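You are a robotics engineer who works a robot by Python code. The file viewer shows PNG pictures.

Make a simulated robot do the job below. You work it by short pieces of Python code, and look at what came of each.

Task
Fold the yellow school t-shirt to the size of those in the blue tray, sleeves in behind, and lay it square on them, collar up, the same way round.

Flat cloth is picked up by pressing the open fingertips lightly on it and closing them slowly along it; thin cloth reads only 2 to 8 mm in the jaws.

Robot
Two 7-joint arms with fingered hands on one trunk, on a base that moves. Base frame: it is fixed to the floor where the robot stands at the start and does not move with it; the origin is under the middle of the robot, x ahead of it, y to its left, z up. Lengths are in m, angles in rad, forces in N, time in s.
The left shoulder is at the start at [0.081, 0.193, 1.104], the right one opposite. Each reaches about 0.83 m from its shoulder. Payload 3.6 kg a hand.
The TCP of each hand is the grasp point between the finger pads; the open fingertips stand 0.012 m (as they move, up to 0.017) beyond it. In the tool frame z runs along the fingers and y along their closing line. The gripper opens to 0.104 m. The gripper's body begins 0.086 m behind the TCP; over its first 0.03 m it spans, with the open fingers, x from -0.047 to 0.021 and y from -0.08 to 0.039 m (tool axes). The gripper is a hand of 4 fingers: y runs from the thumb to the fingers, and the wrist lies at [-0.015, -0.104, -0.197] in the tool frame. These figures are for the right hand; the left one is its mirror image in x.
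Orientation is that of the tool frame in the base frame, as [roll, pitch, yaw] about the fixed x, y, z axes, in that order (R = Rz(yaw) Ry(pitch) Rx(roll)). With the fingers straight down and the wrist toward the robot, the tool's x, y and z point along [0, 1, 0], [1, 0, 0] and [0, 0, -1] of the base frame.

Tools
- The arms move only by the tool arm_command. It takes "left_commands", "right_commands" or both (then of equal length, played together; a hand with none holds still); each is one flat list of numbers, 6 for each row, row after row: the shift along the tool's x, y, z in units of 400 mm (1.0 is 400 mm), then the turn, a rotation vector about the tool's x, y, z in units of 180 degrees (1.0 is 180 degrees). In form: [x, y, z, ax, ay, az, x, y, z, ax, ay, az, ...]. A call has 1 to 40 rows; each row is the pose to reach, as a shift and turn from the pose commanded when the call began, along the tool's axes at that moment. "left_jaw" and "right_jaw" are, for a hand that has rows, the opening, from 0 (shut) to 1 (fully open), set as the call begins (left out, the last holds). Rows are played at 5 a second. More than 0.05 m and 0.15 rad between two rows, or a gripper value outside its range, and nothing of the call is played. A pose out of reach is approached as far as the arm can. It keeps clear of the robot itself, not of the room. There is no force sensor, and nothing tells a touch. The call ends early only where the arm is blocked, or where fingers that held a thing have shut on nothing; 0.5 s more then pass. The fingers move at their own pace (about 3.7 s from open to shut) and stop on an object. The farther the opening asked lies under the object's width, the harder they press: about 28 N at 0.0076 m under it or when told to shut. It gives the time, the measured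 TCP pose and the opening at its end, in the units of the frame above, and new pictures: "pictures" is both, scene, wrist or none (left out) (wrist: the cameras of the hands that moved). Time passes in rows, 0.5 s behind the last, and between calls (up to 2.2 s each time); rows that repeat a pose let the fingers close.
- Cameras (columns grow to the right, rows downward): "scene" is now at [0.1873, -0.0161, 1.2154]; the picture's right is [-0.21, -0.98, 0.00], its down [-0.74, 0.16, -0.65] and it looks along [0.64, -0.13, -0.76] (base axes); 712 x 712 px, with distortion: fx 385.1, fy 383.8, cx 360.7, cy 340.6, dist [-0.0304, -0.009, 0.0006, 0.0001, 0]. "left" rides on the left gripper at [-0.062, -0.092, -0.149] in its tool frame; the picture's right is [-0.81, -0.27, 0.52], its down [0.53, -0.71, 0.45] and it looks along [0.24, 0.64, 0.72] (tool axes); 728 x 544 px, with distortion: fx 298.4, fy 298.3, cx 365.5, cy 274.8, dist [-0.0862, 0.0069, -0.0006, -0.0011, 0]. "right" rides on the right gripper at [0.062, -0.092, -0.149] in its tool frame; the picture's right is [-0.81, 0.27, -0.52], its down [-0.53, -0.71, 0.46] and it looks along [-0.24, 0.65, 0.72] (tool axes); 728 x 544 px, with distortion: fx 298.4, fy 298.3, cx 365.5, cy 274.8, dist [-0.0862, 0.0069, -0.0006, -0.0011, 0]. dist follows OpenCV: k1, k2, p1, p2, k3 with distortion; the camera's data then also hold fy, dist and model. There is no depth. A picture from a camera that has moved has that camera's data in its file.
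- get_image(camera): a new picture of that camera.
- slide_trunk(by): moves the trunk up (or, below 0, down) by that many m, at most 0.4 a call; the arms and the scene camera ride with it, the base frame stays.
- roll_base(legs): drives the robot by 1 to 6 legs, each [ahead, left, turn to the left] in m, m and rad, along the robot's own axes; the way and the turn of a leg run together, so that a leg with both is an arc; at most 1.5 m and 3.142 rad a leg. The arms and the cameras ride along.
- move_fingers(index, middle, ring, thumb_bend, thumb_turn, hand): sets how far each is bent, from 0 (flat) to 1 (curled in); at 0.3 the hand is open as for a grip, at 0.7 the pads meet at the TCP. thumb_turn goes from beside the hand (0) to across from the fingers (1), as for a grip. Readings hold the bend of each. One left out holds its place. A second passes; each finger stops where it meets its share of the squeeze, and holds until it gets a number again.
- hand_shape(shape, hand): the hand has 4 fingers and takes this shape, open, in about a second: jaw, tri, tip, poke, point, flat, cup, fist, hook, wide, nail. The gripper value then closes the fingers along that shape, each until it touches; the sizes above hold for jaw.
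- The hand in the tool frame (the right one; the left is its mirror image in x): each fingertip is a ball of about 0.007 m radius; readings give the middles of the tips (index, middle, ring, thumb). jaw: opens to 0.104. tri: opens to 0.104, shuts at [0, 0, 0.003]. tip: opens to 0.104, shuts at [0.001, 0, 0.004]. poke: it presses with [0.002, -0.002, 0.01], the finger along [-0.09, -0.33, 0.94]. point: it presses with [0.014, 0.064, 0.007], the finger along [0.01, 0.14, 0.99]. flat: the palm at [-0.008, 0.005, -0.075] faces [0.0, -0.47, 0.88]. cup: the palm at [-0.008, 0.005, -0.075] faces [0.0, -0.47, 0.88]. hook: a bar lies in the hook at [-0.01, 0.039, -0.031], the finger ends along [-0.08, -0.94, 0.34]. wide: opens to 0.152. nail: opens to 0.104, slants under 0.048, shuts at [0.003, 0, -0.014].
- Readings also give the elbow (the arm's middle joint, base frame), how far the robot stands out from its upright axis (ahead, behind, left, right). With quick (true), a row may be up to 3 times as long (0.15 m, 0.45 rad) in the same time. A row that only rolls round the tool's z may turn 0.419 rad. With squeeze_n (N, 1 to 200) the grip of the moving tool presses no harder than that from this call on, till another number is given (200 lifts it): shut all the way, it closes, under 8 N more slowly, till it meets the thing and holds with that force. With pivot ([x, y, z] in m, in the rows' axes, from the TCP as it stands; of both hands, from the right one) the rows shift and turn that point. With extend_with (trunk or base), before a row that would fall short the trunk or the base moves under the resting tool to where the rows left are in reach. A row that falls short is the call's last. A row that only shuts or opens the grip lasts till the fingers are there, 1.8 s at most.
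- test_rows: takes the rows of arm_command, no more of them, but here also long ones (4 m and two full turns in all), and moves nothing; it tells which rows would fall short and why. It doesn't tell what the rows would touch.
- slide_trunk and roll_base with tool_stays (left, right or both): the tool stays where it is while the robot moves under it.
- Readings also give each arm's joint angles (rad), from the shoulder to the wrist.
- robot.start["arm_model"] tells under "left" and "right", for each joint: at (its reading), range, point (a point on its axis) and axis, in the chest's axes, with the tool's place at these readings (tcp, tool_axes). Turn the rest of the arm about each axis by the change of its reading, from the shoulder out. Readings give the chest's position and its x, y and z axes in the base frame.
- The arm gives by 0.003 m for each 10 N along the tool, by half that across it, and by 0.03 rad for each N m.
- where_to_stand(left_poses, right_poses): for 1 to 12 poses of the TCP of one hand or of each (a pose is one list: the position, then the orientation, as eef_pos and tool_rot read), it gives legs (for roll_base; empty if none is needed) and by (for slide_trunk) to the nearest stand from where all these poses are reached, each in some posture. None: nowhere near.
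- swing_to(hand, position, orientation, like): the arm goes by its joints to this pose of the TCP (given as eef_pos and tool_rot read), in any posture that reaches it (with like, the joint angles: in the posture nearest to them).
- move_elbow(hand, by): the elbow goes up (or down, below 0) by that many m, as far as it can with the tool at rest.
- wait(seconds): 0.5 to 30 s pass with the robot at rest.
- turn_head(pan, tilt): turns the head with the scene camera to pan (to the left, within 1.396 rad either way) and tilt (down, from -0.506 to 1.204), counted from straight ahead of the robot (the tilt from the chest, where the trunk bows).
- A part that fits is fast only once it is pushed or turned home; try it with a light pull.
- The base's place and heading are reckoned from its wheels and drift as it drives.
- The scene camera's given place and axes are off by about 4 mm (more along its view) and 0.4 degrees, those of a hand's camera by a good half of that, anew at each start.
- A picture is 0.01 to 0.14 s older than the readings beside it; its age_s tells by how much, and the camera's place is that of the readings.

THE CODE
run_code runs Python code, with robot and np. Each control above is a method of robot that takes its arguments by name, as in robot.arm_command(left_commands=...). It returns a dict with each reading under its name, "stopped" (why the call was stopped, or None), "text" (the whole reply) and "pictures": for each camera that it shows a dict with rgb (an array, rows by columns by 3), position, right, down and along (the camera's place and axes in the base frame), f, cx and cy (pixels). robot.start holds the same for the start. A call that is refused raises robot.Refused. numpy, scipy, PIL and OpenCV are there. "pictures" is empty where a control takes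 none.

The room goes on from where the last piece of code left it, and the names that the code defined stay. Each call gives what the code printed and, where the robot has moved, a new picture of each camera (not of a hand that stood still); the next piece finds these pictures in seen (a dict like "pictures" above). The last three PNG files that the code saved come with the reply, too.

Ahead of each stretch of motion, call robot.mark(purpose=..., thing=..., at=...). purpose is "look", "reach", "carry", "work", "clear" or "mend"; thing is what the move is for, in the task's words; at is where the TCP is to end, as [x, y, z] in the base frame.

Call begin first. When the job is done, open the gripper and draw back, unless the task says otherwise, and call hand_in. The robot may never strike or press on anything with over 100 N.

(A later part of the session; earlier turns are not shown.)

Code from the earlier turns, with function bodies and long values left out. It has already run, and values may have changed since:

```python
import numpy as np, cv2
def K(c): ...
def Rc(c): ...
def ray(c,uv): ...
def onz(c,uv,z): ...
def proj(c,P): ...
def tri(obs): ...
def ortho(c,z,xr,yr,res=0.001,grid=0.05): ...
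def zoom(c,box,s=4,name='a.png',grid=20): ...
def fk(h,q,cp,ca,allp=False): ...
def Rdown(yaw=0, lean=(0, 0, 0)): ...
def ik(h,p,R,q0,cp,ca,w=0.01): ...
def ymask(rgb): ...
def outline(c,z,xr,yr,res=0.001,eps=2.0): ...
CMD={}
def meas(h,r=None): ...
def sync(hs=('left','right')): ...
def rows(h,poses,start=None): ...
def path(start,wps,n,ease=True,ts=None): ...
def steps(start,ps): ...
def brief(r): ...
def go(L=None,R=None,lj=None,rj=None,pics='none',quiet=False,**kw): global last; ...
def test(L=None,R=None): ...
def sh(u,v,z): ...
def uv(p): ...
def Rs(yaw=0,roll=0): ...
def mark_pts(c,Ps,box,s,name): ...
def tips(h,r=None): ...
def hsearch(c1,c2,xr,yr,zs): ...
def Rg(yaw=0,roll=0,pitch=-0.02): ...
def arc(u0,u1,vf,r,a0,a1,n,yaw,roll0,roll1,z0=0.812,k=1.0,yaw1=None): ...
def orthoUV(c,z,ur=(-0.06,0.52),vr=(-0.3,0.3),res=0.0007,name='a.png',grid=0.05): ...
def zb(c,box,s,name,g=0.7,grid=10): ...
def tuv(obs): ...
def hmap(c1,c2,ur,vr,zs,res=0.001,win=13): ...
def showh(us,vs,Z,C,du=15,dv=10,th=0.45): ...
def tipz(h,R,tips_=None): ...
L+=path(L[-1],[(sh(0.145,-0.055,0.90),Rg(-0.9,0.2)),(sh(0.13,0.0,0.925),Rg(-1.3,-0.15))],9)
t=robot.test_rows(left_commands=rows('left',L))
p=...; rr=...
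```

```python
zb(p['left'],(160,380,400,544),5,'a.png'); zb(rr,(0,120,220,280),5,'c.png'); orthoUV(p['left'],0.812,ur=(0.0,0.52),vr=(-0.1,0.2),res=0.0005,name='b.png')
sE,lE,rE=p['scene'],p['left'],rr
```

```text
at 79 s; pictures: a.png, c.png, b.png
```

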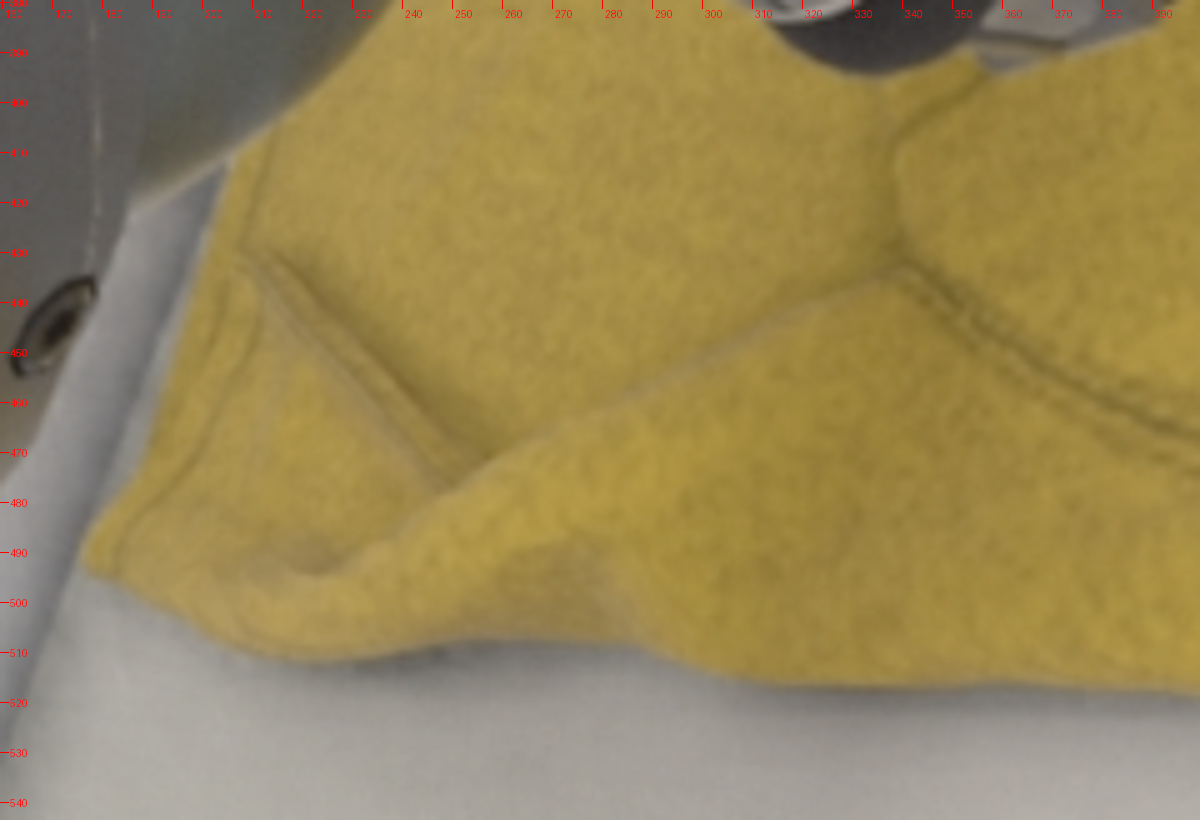

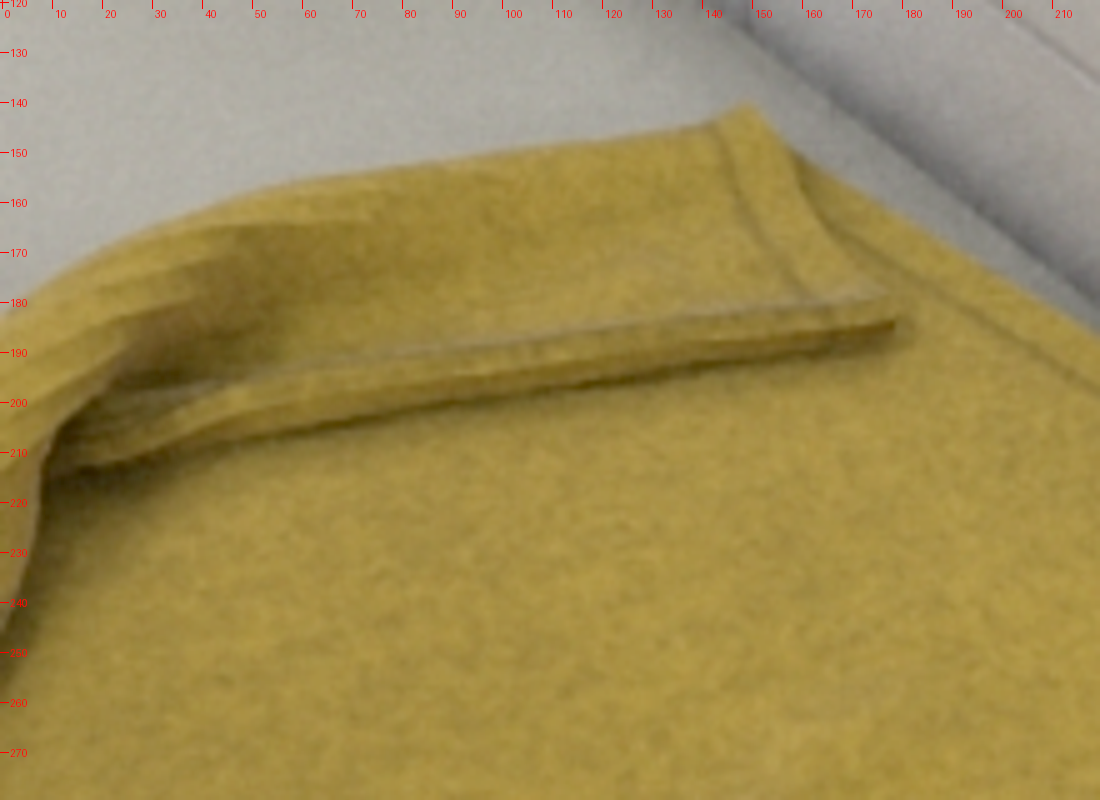

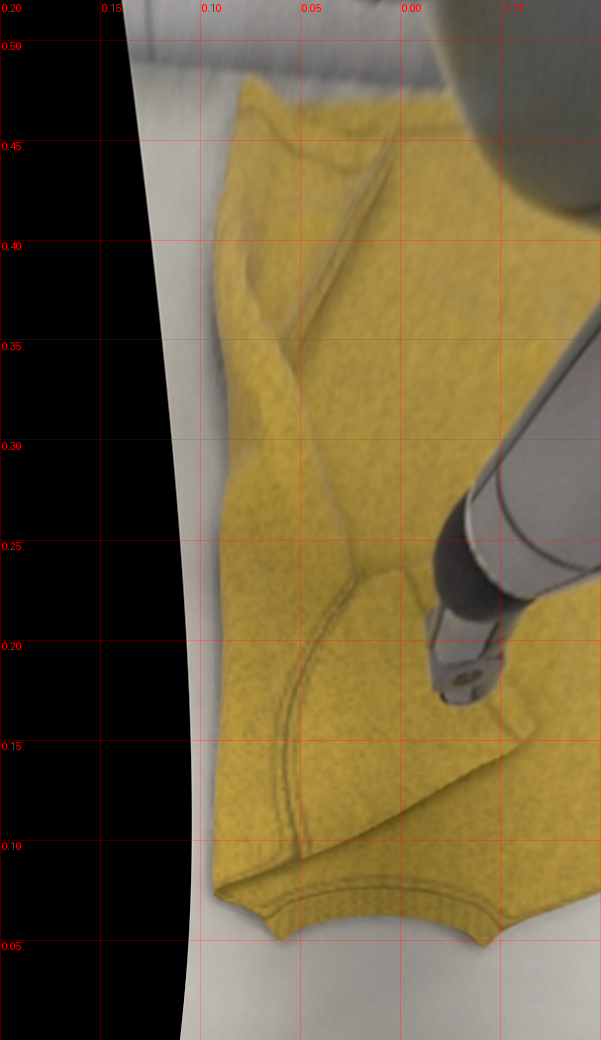

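```python
Rd=Rg(-1.35,-0.02,0.1); print(tipz('left',Rd))
robot.mark(purpose="work",thing="draw the t-shirt away from the wall",at=[float(x) for x in sh(0.015,-0.028,0.812)])
L=path(CMD['left'],[(sh(0.092,-0.028,0.85),Rd),(sh(0.088,-0.028,0.8125),Rd)],9)
L2=path(L[-1],[(sh(0.015,-0.028,0.8125),Rd)],9)
t=robot.test_rows(left_commands=rows('left',L+L2)); print(t['text'])
if 'every row is in reach' in t['text']:
    r=go(L,None,0.35)
```

```text
[[-0.0006 -0.0254 -0.0064]
 [ 0.0159 -0.0209 -0.006 ]
 [ 0.0335 -0.0194 -0.0018]
 [-0.0053  0.0257 -0.0009]]
every row is in reach
left fingertips at the last pose, as now bent (base frame): [[0.52, -0.171, 0.807], [0.536, -0.166, 0.807], [0.553, -0.163, 0.81], [0.512, -0.121, 0.812]]
t 81.1 stopped None
left [ 0.5926 -0.1426  0.8149] err [ 0.0001 -0.0007  0.0024] rerr [-0.007 -0.002  0.   ] w 0.0374 q [1.918, 0.611, -1.651, 2.225, 1.089, -0.983, 0.41]
    tips [[-0.007, 0.0256, 0.0032], [0.011, 0.0238, 0.0029], [0.0284, 0.0263, -0.0004], [0.0005, -0.0261, 0.003]]
right [ 0.8468 -0.3494  0.9307] err [0.     0.0003 0.0007] rerr [ 0.    -0.003  0.002] w 0.0292 q [1.723, 0.939, -0.927, 1.634, -1.934, 1.187, -2.717]
    tips [[0.0052, 0.0213, 0.0045], [-0.0108, 0.0232, 0.004], [-0.0272, 0.0227, 0.0001], [-0.0001, -0.0243, 0.0035]]
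chest [0.2896, -0.1104, 1.1141]
at 81 s; pictures: scene, left
```

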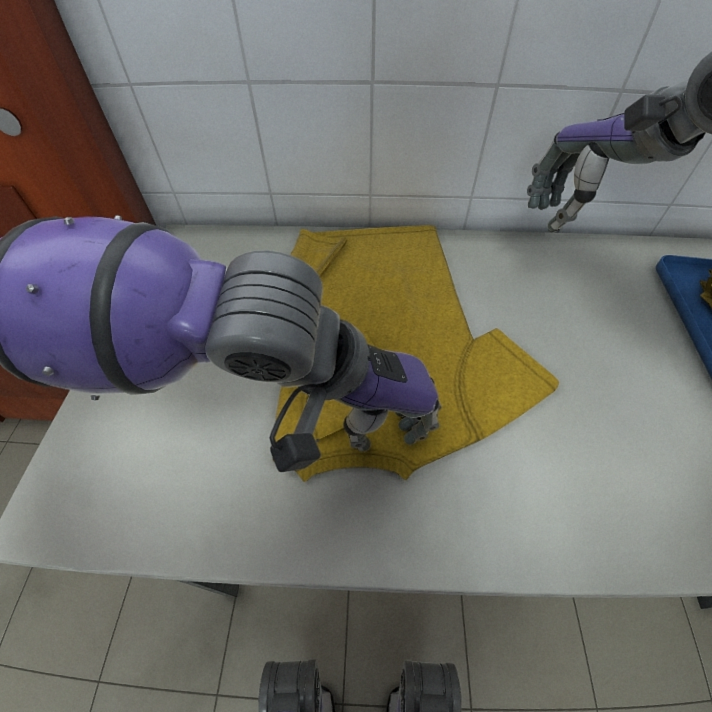

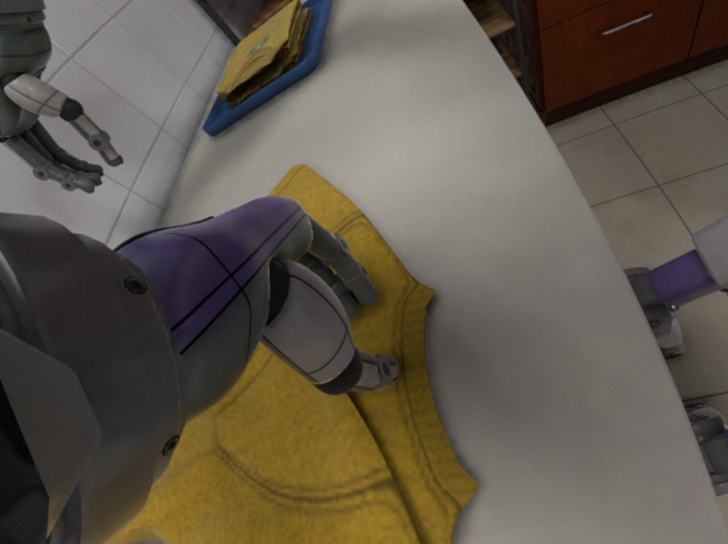

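```python
Rd=Rg(-1.35,-0.125,0.08); print(tipz('left',Rd))
L=path(CMD['left'],[(sh(0.088,-0.028,0.8115),Rd)],2)
L+=path(L[-1],[(sh(0.015,-0.028,0.8115),Rd)],9)
r=go(L,None,pics='both'); p=r['pictures']
orthoUV(p['scene'],0.804,ur=(-0.08,0.5),name='b.png')
```

```text
[[-0.0013 -0.0266 -0.0019]
 [ 0.0159 -0.021  -0.0022]
 [ 0.0335 -0.0195  0.0007]
 [-0.0053  0.0254 -0.0041]]
t 83.7 stopped None
left [ 0.5204 -0.1462  0.8137] err [ 0.0008 -0.0001  0.0022] rerr [ 0.004 -0.001  0.001] w 0.037 q [1.772, 0.674, -1.649, 2.478, 0.798, -1.014, 0.623]
    tips [[-0.0061, 0.0248, 0.0039], [0.0111, 0.0252, 0.0023], [0.0284, 0.0263, -0.0004], [0.0005, -0.0261, 0.003]]
right [ 0.8469 -0.3494  0.9306] err [0.0001 0.0003 0.0006] rerr [ 0.    -0.003  0.002] w 0.0292 q [1.723, 0.939, -0.927, 1.634, -1.934, 1.187, -2.717]
    tips [[0.0052, 0.0213, 0.0045], [-0.0108, 0.0232, 0.004], [-0.0272, 0.0227, 0.0001], [-0.0001, -0.0243, 0.0035]]
chest [0.2898, -0.1104, 1.1138]
at 84 s; pictures: scene, left, b.png
```

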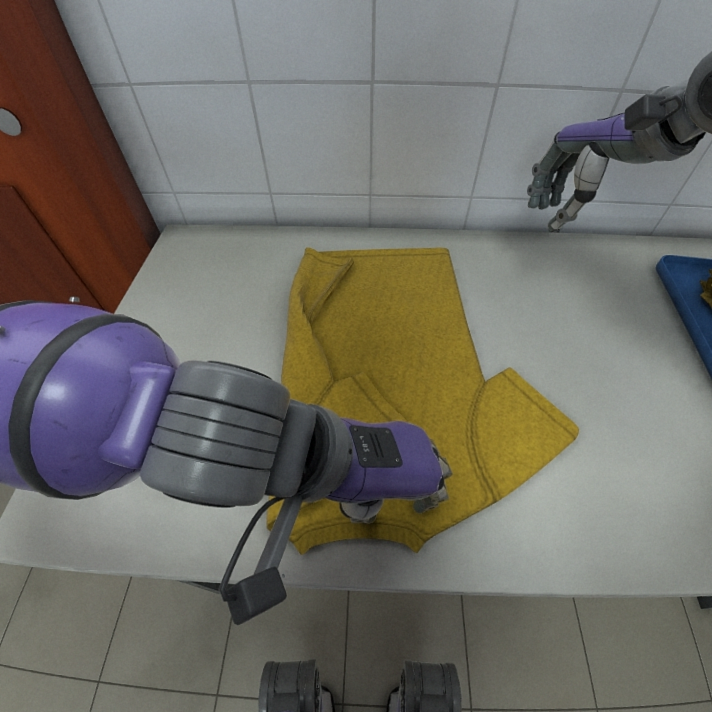

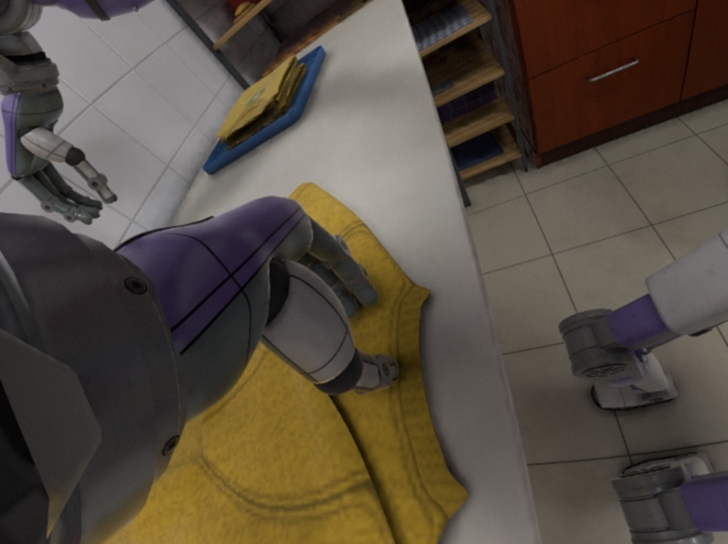

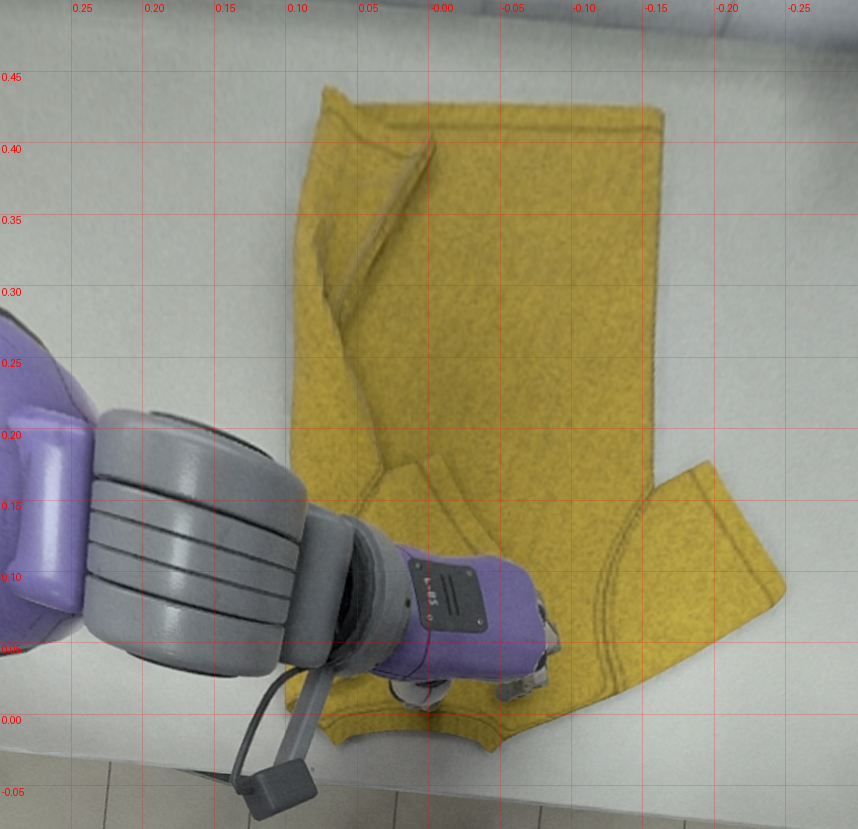

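```python
sF=p['scene']
nl,nr,hr,pr,cr=[onz(sF,q,0.802)[:2] for q in [(303,554),(415.5,552),(447.5,248.5),(485,381),(580,431.5)]]
O=(nl+nr)/2; d=hr-pr; a1=np.arctan2(d[1],d[0]); d2=hr-O; a2=np.arctan2(d2[1],d2[0])+np.arctan2(0.1665,0.455); print(a1,a2)
TH=a2; U=np.array([np.cos(TH),np.sin(TH)]); V=np.array([-U[1],U[0]]); U3=np.r_[U,0]
for q in(nl,nr,hr,pr,cr): print(uv(q))
gL=sh(0.118,-0.237,0.84); gR=sh(0.427,-0.156,0.84)
robot.mark(purpose="reach",thing="right cuff corner and right hem corner",at=[float(x) for x in gL])
n=16
L=path(CMD['left'],[(CMD['left'][0]+[0.005,0,0.035],Rd),(sh(0.09,-0.13,0.885),Rg(-0.75,-0.05)),(gL,Rg(-0.26,0))],n)
R=path(CMD['right'],[(gR+[-0.01,-0.02,0.04],Rg(0.1,0.05)),(gR,Rg(0.1,0.03))],n)
print(steps(CMD['left'],L),steps(CMD['right'],R))
Lt=[(sh(0.118,-0.237,0.812),Rg(-0.26,0)),(sh(0.114,-0.1,0.90),Rg(-0.26,-0.7)),(sh(0.114,0.045,0.84),Rg(-0.26,-1.0))]
Rt=[(sh(0.427,-0.156,0.812),Rg(0.1,0)),(sh(0.42,-0.1,0.855),Rg(0.1,-0.55)),(sh(0.42,-0.035,0.83),Rg(0.1,-0.9))]
t=robot.test_rows(left_commands=rows('left',L+Lt),right_commands=rows('right',R+Rt)); print(t['text'])
if 'every row is in reach' in t['text']:
    r=go(L,R,0.22,0.22,pics='both'); p=r['pictures']
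    for h,nm,box in(('left','a.png',(320,260,480,420)),('right','b.png',(260,260,420,420))):
        tt=tips(h); mark_pts(p[h],np.c_[tt[:,:2],np.full(4,0.802)],box,6,nm)
```

```text
0.033550003428813764 0.03432027361364698
[0.0012 0.0535]
[-0.0012 -0.0535]
[ 0.4518 -0.1653]
[ 0.1875 -0.1651]
[ 0.1143 -0.2596]
(np.float64(0.023), 0.097) (np.float64(0.012), 0.014)
left hand would fall short: row 15, 19 (row 15: the arm would meet the other arm; short by 0.014 m and 0.052 rad; another posture of the arm reaches the last pose; with extend_with the robot looks for a place from which the rows are in reach)
left fingertips at the last pose, as now bent (base frame): [[0.614, -0.07, 0.848], [0.618, -0.06, 0.835], [0.623, -0.048, 0.823], [0.566, -0.061, 0.832]]
right fingertips at the last pose, as now bent (base frame): [[0.921, -0.127, 0.822], [0.924, -0.137, 0.835], [0.926, -0.144, 0.85], [0.876, -0.135, 0.83]]
at 84 s; pictures: scene
```

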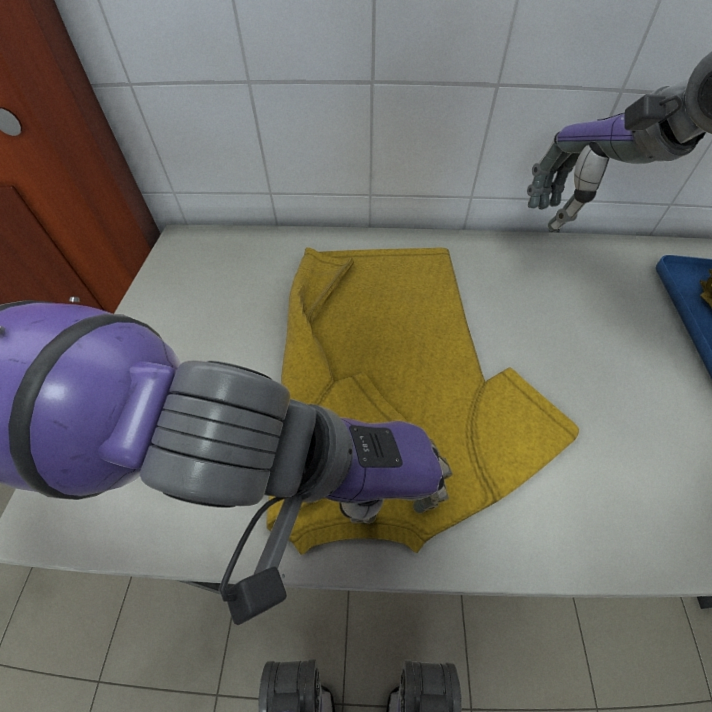

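```python
for yl,yr,er in((-0.45,0.1,-0.8),(-0.6,0.2,-0.8),(-0.45,0.25,-0.65)):
    L=path(CMD['left'],[(CMD['left'][0]+[0.005,0,0.035],Rd),(sh(0.09,-0.13,0.87),Rg(-0.85,-0.08)),(gL,Rg(yl,-0.08))],n)
    R=path(CMD['right'],[(gR+[-0.01,-0.02,0.04],Rg(yr,0.05)),(gR,Rg(yr,0.03))],n)
    Lt=[(sh(0.118,-0.237,0.812),Rg(yl,-0.05)),(sh(0.114,-0.1,0.90),Rg(yl,-0.55)),(sh(0.114,0.045,0.84),Rg(yl,er))]
    Rt=[(sh(0.427,-0.156,0.812),Rg(yr,0)),(sh(0.42,-0.1,0.855),Rg(yr,-0.55)),(sh(0.42,-0.035,0.83),Rg(yr,-0.9))]
    t=robot.test_rows(left_commands=rows('left',L+Lt),right_commands=rows('right',R+Rt)); print(yl,yr,er,t['text'].split('left fingertips')[0])
```

```text
-0.45 0.1 -0.8 left hand would fall short: row 19 (row 19: joint 4 at its end (1 is at the shoulder); short by 0.147 m and 0.244 rad; another posture of the arm reaches the last pose; with extend_with the robot looks for a place from which the rows are in reach)

-0.6 0.2 -0.8 left hand would fall short: row 19 (row 19: joint 4 at its end (1 is at the shoulder); short by 0.128 m and 0.209 rad; another posture of the arm reaches the last pose; with extend_with the robot looks for a place from which the rows are in reach)

-0.45 0.25 -0.65 left hand would fall short: row 19 (row 19: joint 4 at its end (1 is at the shoulder); short by 0.146 m and 0.087 rad; the last pose is in reach with the trunk moved by 0.05 m; with extend_with the robot looks for a place from which the rows are in reach)
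at 84 s; pictures: scene
```

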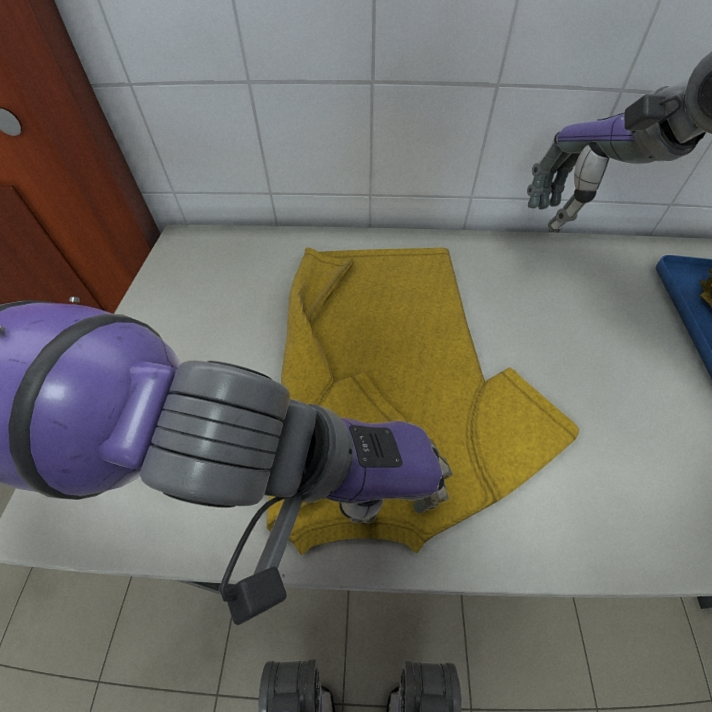

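```python
yl,yr=-0.42,0.1
L=path(CMD['left'],[(CMD['left'][0]+[0.005,0,0.035],Rd),(sh(0.09,-0.13,0.87),Rg(-0.85,-0.08)),(gL,Rg(yl,-0.06))],n)
R=path(CMD['right'],[(gR+[-0.01,-0.02,0.04],Rg(yr,0.05)),(gR,Rg(yr,0.03))],n)
Lt=[(sh(0.118,-0.237,0.812),Rg(yl,-0.05)),(sh(0.114,-0.11,0.90),Rg(-0.6,-0.5)),(sh(0.114,-0.03,0.878),Rg(-0.85,-0.7)),(sh(0.114,0.045,0.84),Rg(-0.9,-0.8))]
Rt=[(sh(0.427,-0.156,0.812),Rg(yr,0)),(sh(0.42,-0.1,0.855),Rg(yr,-0.55)),(sh(0.42,-0.06,0.845),Rg(yr,-0.85)),(sh(0.42,-0.035,0.83),Rg(yr,-0.9))]
t=robot.test_rows(left_commands=rows('left',L+Lt),right_commands=rows('right',R+Rt)); print(t['text'])
if 'every row is in reach' in t['text']:
    r=go(L,R,0.22,0.22,pics='both'); p=r['pictures']
    for h,nm,box in(('left','a.png',(320,260,480,420)),('right','b.png',(260,260,420,420))):
        tt=tips(h); mark_pts(p[h],np.c_[tt[:,:2],np.full(4,0.802)],box,6,nm)
```

```text
every row is in reach
left fingertips at the last pose, as now bent (base frame): [[0.602, -0.079, 0.854], [0.615, -0.071, 0.847], [0.629, -0.061, 0.842], [0.574, -0.05, 0.823]]
right fingertips at the last pose, as now bent (base frame): [[0.921, -0.127, 0.822], [0.924, -0.137, 0.835], [0.926, -0.144, 0.85], [0.876, -0.135, 0.83]]
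t 87.3 stopped None
left [ 0.6043 -0.3427  0.84  ] err [-0.0007  0.0001  0.    ] rerr [-0.002 -0.001  0.002] w 0.0215 q [1.758, -0.169, -1.548, 1.806, 0.531, -1.651, 1.494]
    tips [[-0.0066, 0.0175, 0.005], [0.011, 0.0188, 0.0036], [0.0282, 0.0195, -0.0004], [0.0006, -0.0187, 0.0025]]
right [ 0.911  -0.2506  0.8408] err [-0.      0.0006  0.0008] rerr [-0.     0.002  0.001] w 0.0215 q [1.731, 0.553, -1.115, 1.347, -2.3, 1.131, -2.529]
    tips [[0.0055, 0.0191, 0.0044], [-0.0108, 0.0183, 0.0037], [-0.0272, 0.0192, 0.0002], [0.0005, -0.0184, 0.0035]]
chest [0.2896, -0.1106, 1.1151]
at 87 s; pictures: scene, right, left, a.png, b.png
```

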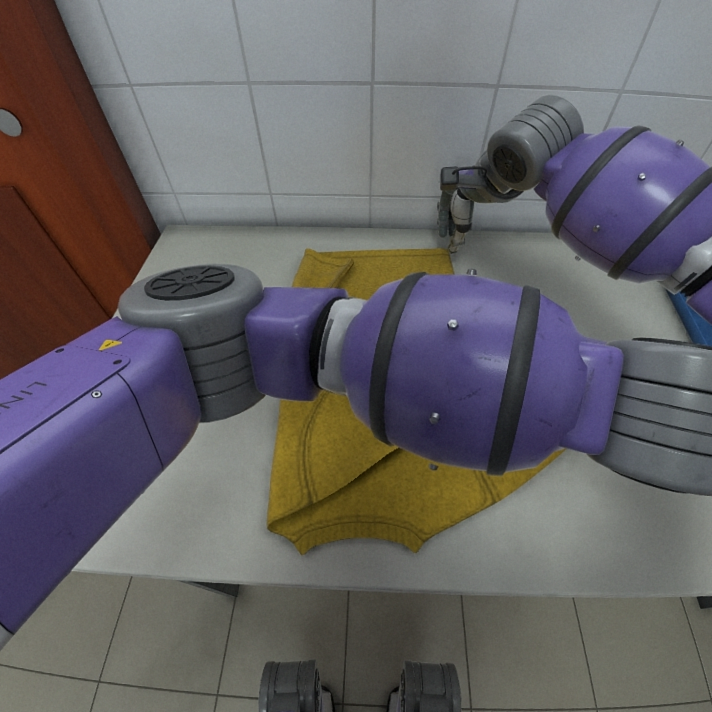

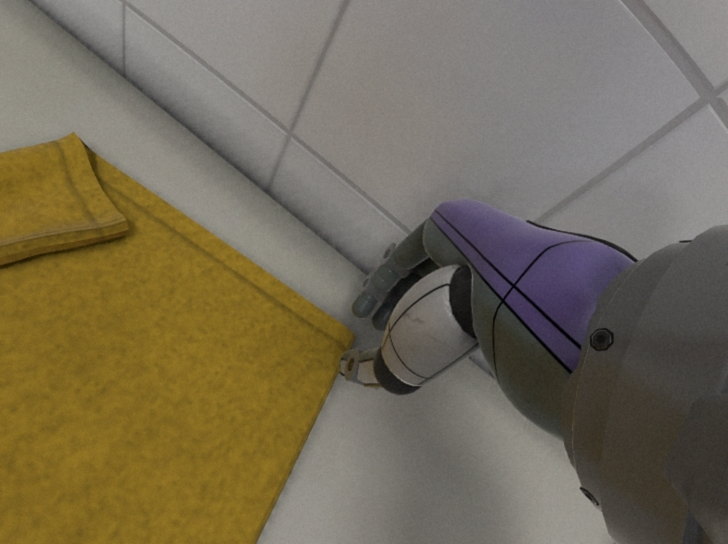

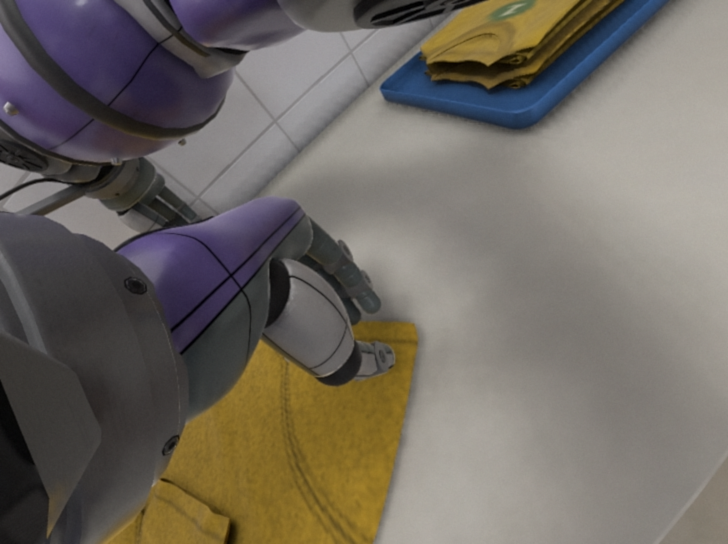

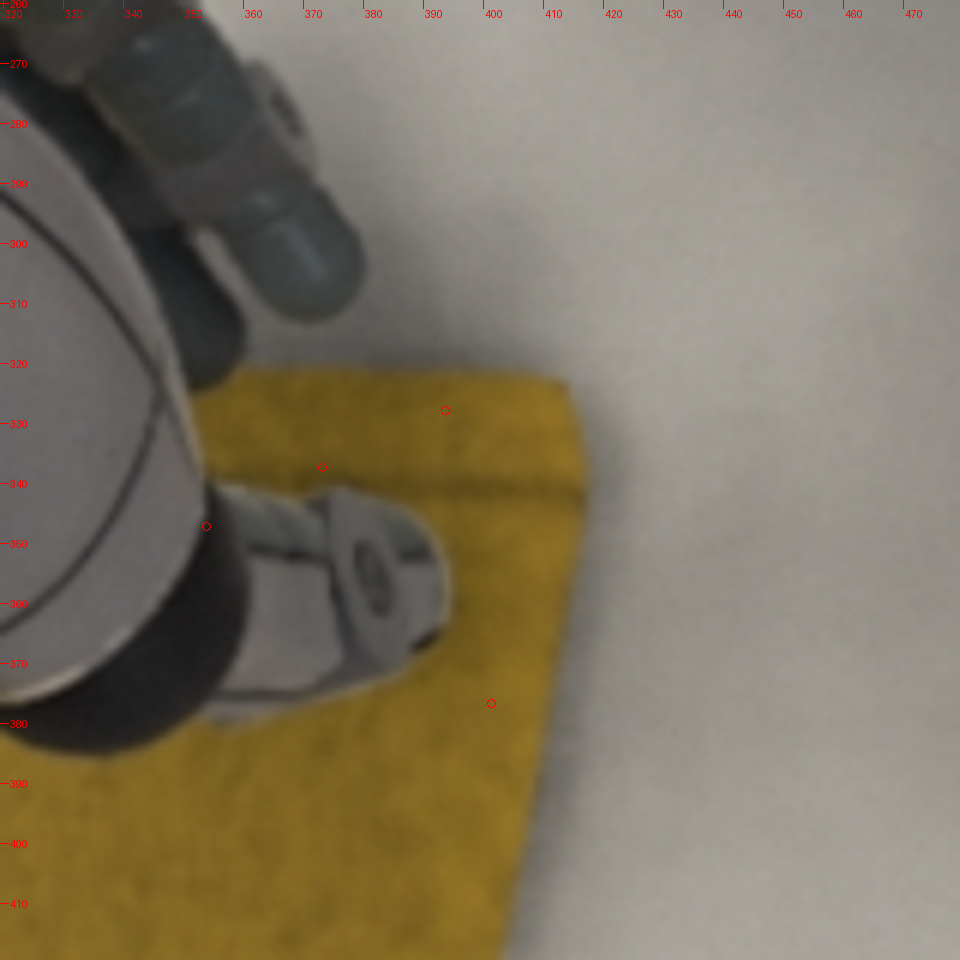

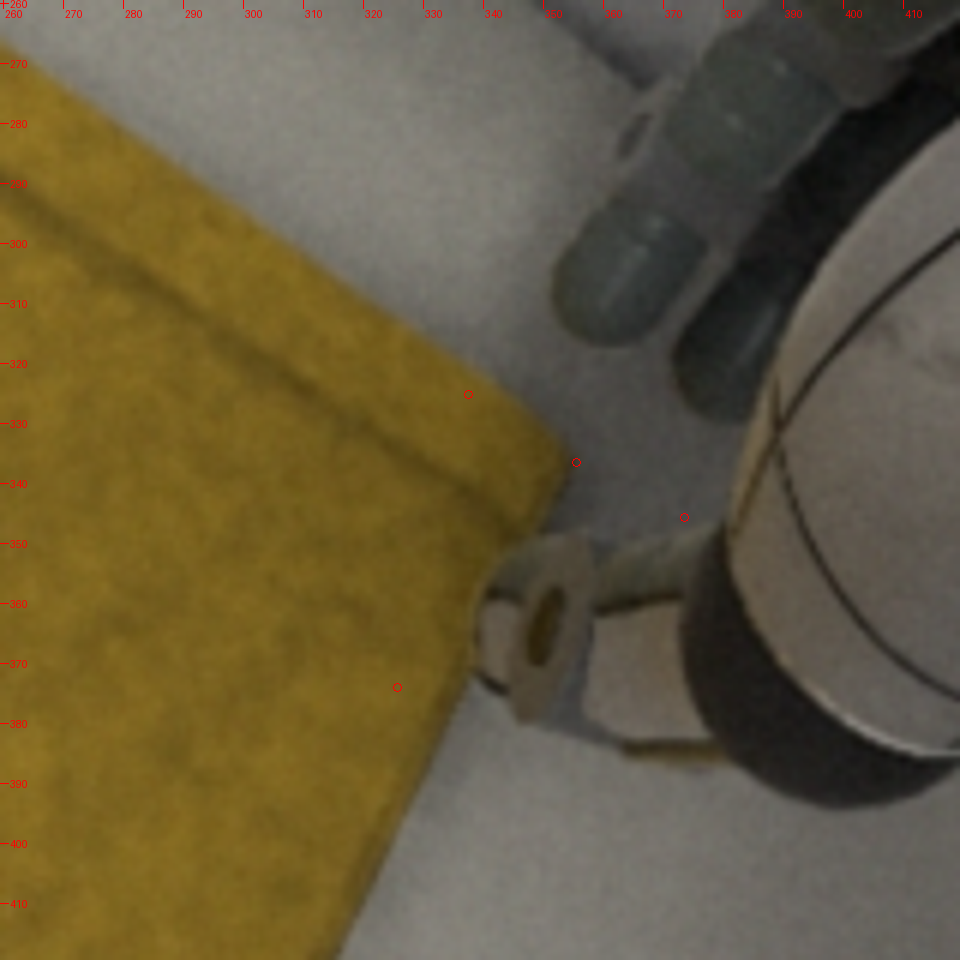

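```python
RL_=Rg(yl,-0.06,-0.035); RR_=Rg(yr,0.0,-0.02); print(tipz('left',RL_),tipz('right',RR_))
robot.mark(purpose="reach",thing="right cuff corner and right hem corner",at=[float(x) for x in sh(0.117,-0.237,0.812)])
L=path(CMD['left'],[(sh(0.117,-0.237,0.8112),RL_)],5); R=path(CMD['right'],[(sh(0.424,-0.1545,0.8108),RR_)],5)
r=go(L,R)
robot.mark(purpose="work",thing="pinch the right cuff corner and right hem corner",at=[float(x) for x in sh(0.117,-0.237,0.812)])
L=[(sh(0.117,-0.237,0.8112),RL_)]*6
R=[(sh(0.424-0.006*min(1,(i+1)/4),-0.1545,0.8108),RR_) for i in range(6)]
r=go(L,R,0,0,pics='both'); p=r['pictures']
zb(p['left'],(320,260,480,420),5,'a.png',grid=0); zb(p['right'],(260,260,420,420),5,'b.png',grid=0)
```

```text
[[ 0.0134 -0.0135 -0.0036]
 [ 0.0218  0.0022 -0.0031]
 [ 0.0293  0.0178  0.    ]
 [-0.0167  0.0079 -0.0036]] [[ 0.0185  0.0074 -0.004 ]
 [ 0.0194 -0.0089 -0.0033]
 [ 0.0218 -0.0251  0.0002]
 [-0.0183 -0.0013 -0.0039]]
t 88.8 stopped None
left [ 0.6035 -0.3427  0.815 ] err [-0.0005  0.0001  0.0038] rerr [0.003 0.004 0.001] w 0.0226 q [1.735, -0.162, -1.607, 1.789, 0.489, -1.606, 1.52]
    tips [[-0.0066, 0.0175, 0.005], [0.011, 0.0188, 0.0036], [0.0282, 0.0195, -0.0004], [0.0006, -0.0187, 0.0025]]
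right [ 0.9083 -0.2495  0.8124] err [0.0003 0.0003 0.0016] rerr [ 0.    -0.003  0.002] w 0.0215 q [1.696, 0.545, -1.145, 1.34, -2.358, 1.094, -2.506]
    tips [[0.0055, 0.0191, 0.0044], [-0.0108, 0.0183, 0.0037], [-0.0272, 0.0192, 0.0002], [0.0005, -0.0184, 0.0035]]
chest [0.2893, -0.1102, 1.114]
t 90.5 stopped None
left [ 0.6034 -0.3432  0.8151] err [-0.0006 -0.0004  0.0039] rerr [-0.     0.002  0.   ] w 0.0 q [1.733, -0.164, -1.609, 1.789, 0.483, -1.606, 1.522]
    tips [[-0.007, 0.001, 0.0031], [0.0099, 0.001, 0.0042], [0.0278, 0.0004, 0.0011], [0.001, -0.0094, 0.0031]]
right [ 0.9016 -0.25    0.8123] err [-0.0004  0.      0.0015] rerr [ 0.    -0.003 -0.   ] w 0.0 q [1.688, 0.56, -1.145, 1.377, -2.363, 1.107, -2.487]
    tips [[0.007, 0.0021, 0.0039], [-0.0115, 0.0038, 0.0049], [-0.0276, -0.0012, -0.0009], [0.0002, -0.0052, 0.0043]]
chest [0.2892, -0.1102, 1.1139]
at 90 s; pictures: scene, right, left, a.png, b.png
```

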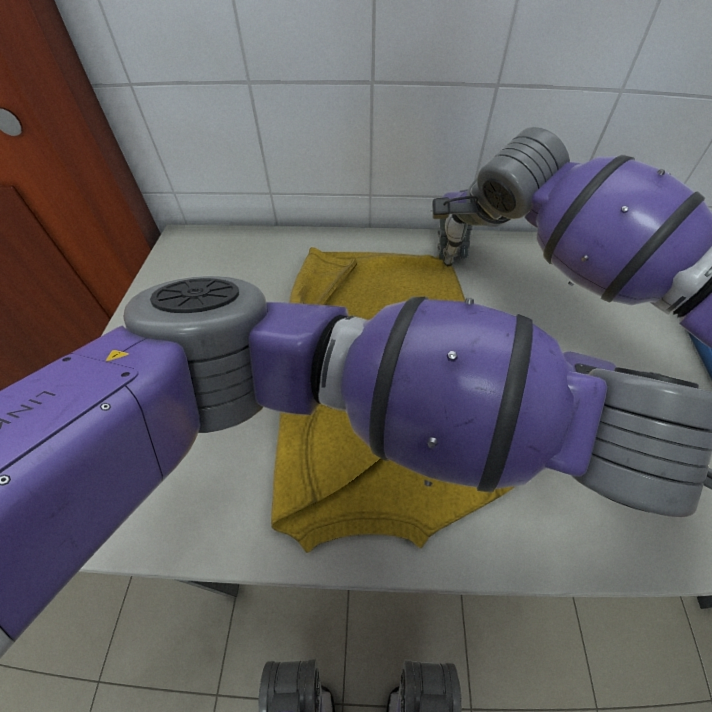

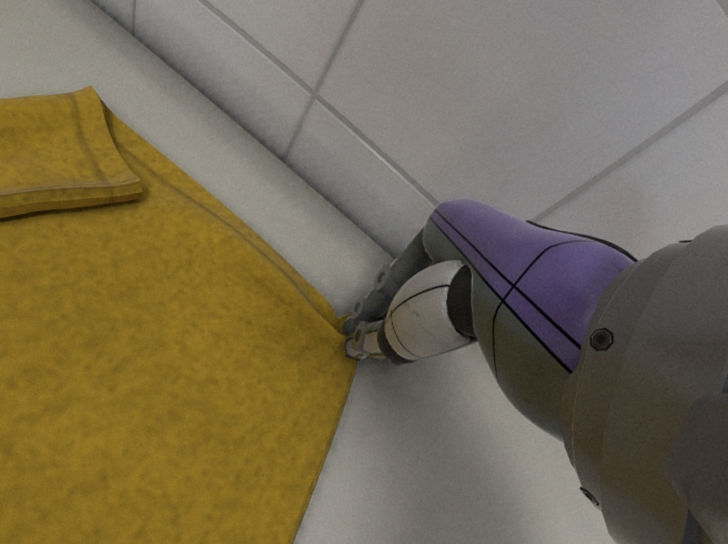

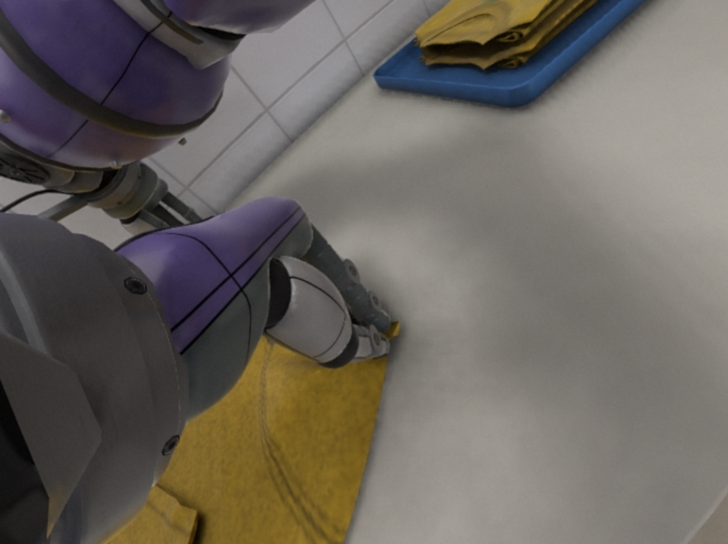

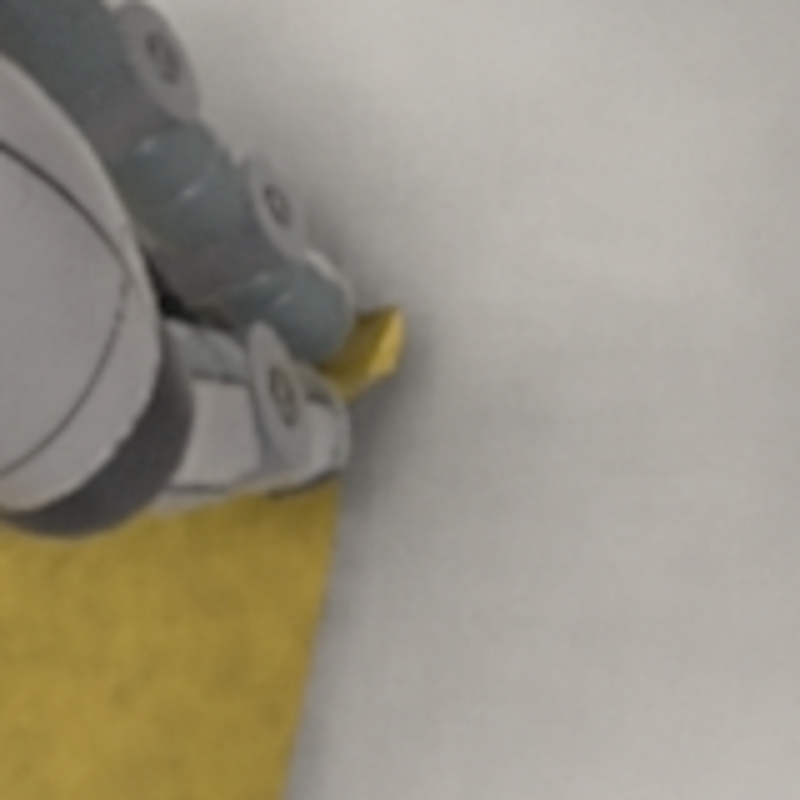

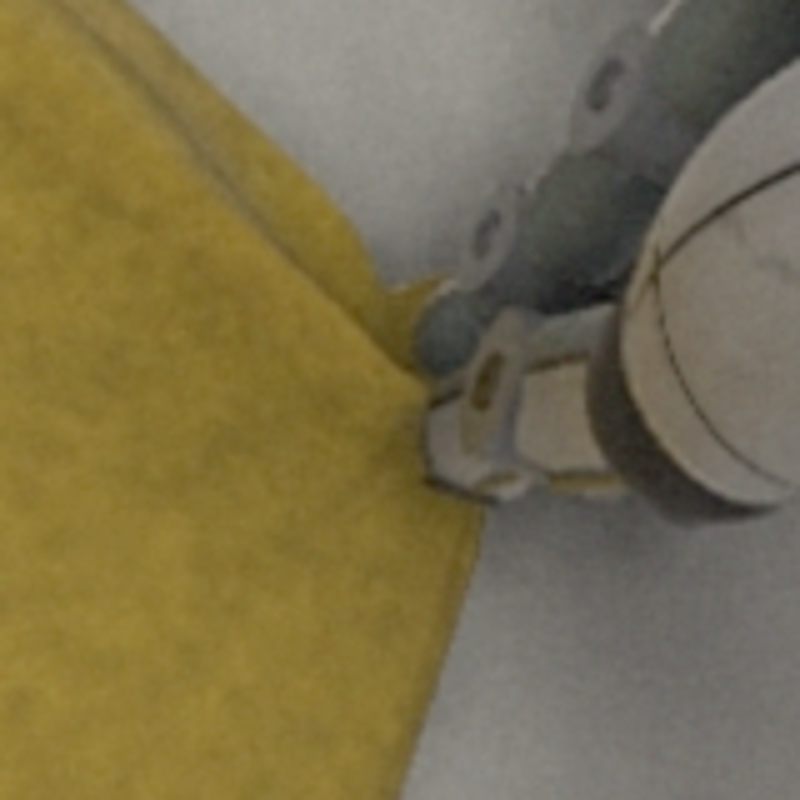

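```python
robot.mark(purpose="work",thing="fold the right side and sleeve in",at=[float(x) for x in sh(0.116,-0.035,0.878)])
n=18; ts=[0,0.2,0.42,0.7,1]
L=path(CMD['left'],[(sh(0.117,-0.228,0.85),Rg(yl,-0.15)),(sh(0.116,-0.19,0.885),Rg(-0.5,-0.3)),(sh(0.116,-0.115,0.90),Rg(-0.65,-0.55)),(sh(0.116,-0.035,0.878),Rg(-0.85,-0.72))],n,ts=ts)
R=path(CMD['right'],[(sh(0.418,-0.151,0.83),Rg(yr,-0.15)),(sh(0.418,-0.136,0.846),Rg(yr,-0.35)),(sh(0.419,-0.108,0.853),Rg(yr,-0.62)),(sh(0.42,-0.075,0.845),Rg(yr,-0.88))],n,ts=ts)
print(steps(CMD['left'],L),steps(CMD['right'],R))
t=robot.test_rows(left_commands=rows('left',L),right_commands=rows('right',R)); print(t['text'])
if 'every row is in reach' in t['text']:
    r=go(L,R,pics='both'); p=r['pictures']
    orthoUV(p['scene'],0.807,ur=(-0.05,0.5),vr=(-0.2,0.2)); orthoUV(p['left'],0.807,ur=(-0.05,0.5),vr=(-0.2,0.2),name='b.png')
```

```text
(np.float64(0.021), 0.076) (np.float64(0.008), 0.07)
every row is in reach
left fingertips at the last pose, as now bent (base frame): [[0.59, -0.146, 0.879], [0.604, -0.139, 0.871], [0.616, -0.127, 0.865], [0.591, -0.138, 0.871]]
right fingertips at the last pose, as now bent (base frame): [[0.902, -0.169, 0.837], [0.907, -0.181, 0.851], [0.903, -0.187, 0.866], [0.897, -0.174, 0.843]]
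t 94.6 stopped None
left [ 0.596  -0.141   0.8783] err [-0.0001 -0.      0.0003] rerr [-0.001  0.004 -0.001] w 0.0 q [1.457, 1.026, -1.438, 2.435, 0.166, -0.391, 1.36]
    tips [[-0.0061, -0.0042, 0.002], [0.0136, 0.0032, 0.0058], [0.0278, 0.0004, 0.0011], [0.0027, 0.0009, 0.0001]]
right [ 0.9013 -0.1703  0.8458] err [0.     0.0002 0.0008] rerr [ 0.004  0.001 -0.003] w 0.0 q [2.011, -0.058, -1.784, 0.925, -2.524, 1.545, -2.457]
    tips [[0.009, 0.0027, 0.0045], [-0.0118, 0.0034, 0.0049], [-0.0261, 0.0028, 0.0005], [-0.0033, -0.0011, -0.0007]]
chest [0.2898, -0.1105, 1.1143]
at 95 s; pictures: scene, right, left, a.png, b.png
```

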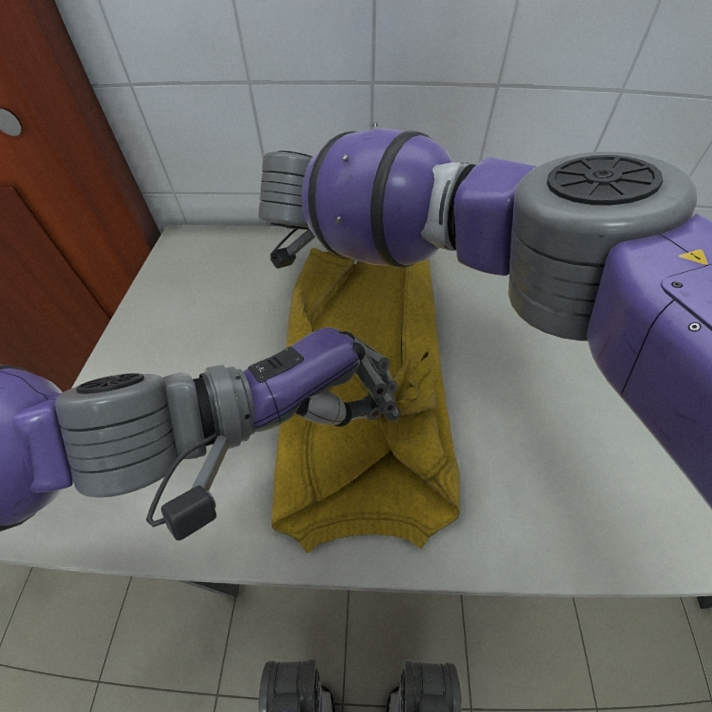

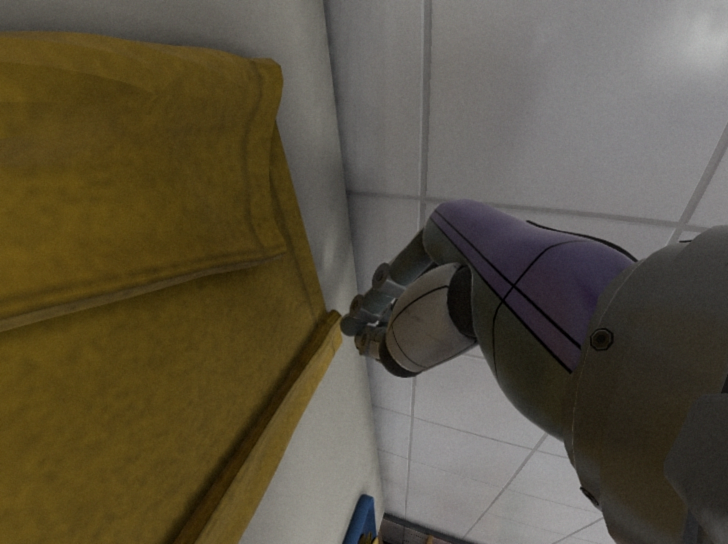

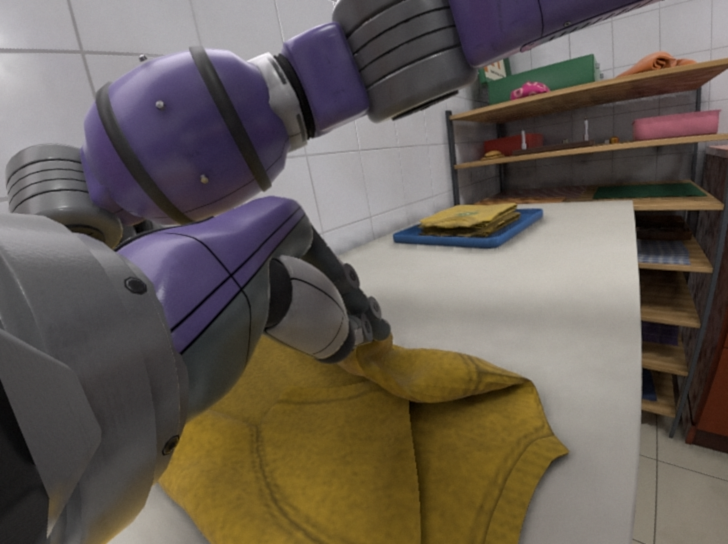

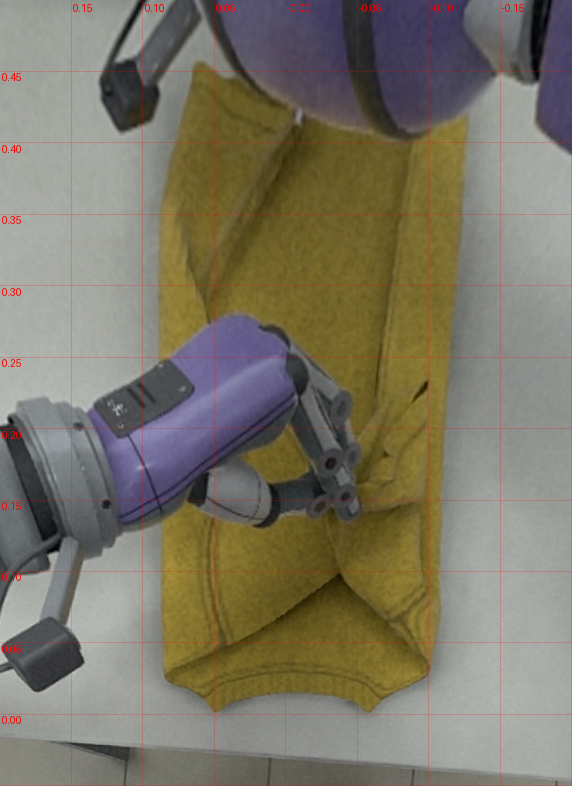

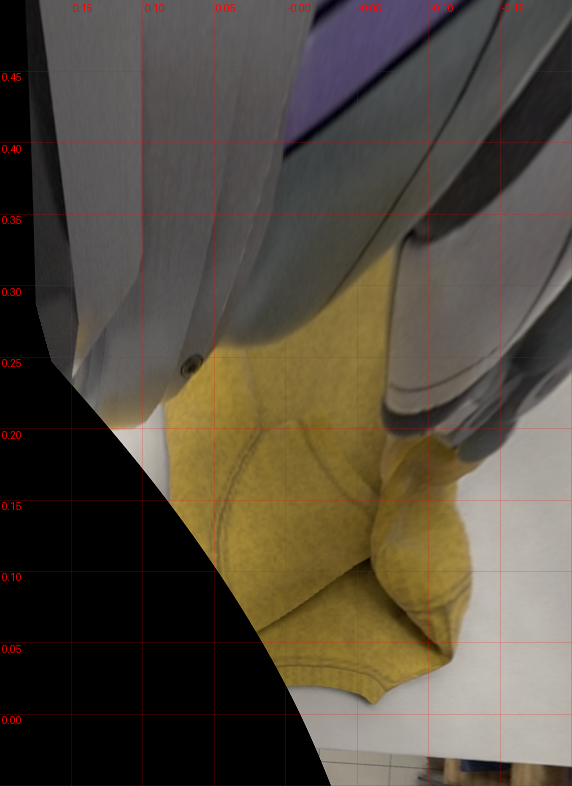

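```python
zb(p['left'],(310,290,560,430),5,'a.png'); zb(p['right'],(270,260,420,410),6,'b.png'); zb(p['scene'],(350,320,480,540),5,'c.png')
print(r['text'])
```

```text
time: 94.6
left_eef_pos: [0.596, -0.141, 0.8783]
left_tool_rot: [2.54, 0.454, 0.617]
left_grip_width: 0.0
left_shape: jaw
left_bend: [0.72, 0.7, 0.72, 0.75, 1.0]
left_fingertips: [[-0.0061, -0.0042, 0.002], [0.0136, 0.0032, 0.0058], [0.0278, 0.0004, 0.0011], [0.0027, 0.0009, 0.0001]]
left_joint angles: [1.457, 1.026, -1.438, 2.435, 0.166, -0.391, 1.36]
left_elbow: [0.456, 0.333, 0.989]
right_eef_pos: [0.9013, -0.1703, 0.8458]
right_tool_rot: [-3.041, 0.87, 1.759]
right_grip_width: 0.0
right_shape: jaw
right_bend: [0.7, 0.7, 0.71, 0.73, 1.0]
right_fingertips: [[0.009, 0.0027, 0.0045], [-0.0118, 0.0034, 0.0049], [-0.0261, 0.0028, 0.0005], [-0.0033, -0.0011, -0.0007]]
right_joint angles: [2.011, -0.058, -1.784, 0.925, -2.524, 1.545, -2.457]
right_elbow: [0.613, -0.258, 1.058]
left joints allow a turn about the tool's z of: [2.967, -0.175]
right joints allow a turn about the tool's z of: [0.698, -0.524]
trunk travel left (down, up): [-0.335, 0.201]
robot x, y, heading: [0.2235, -0.1131, -0.006]
stands out: [0.72, 0.28, 0.51, 0.26]
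chest position: [0.2898, -0.1105, 1.1143]
chest axes: [[0.8439, -0.0035, -0.5365], [0.0042, 1.0, 0.0], [0.5365, -0.0023, 0.8439]]
head pan, tilt: [0.0, 0.901]
at 95 s; pictures: a.png, b.png, c.png
```

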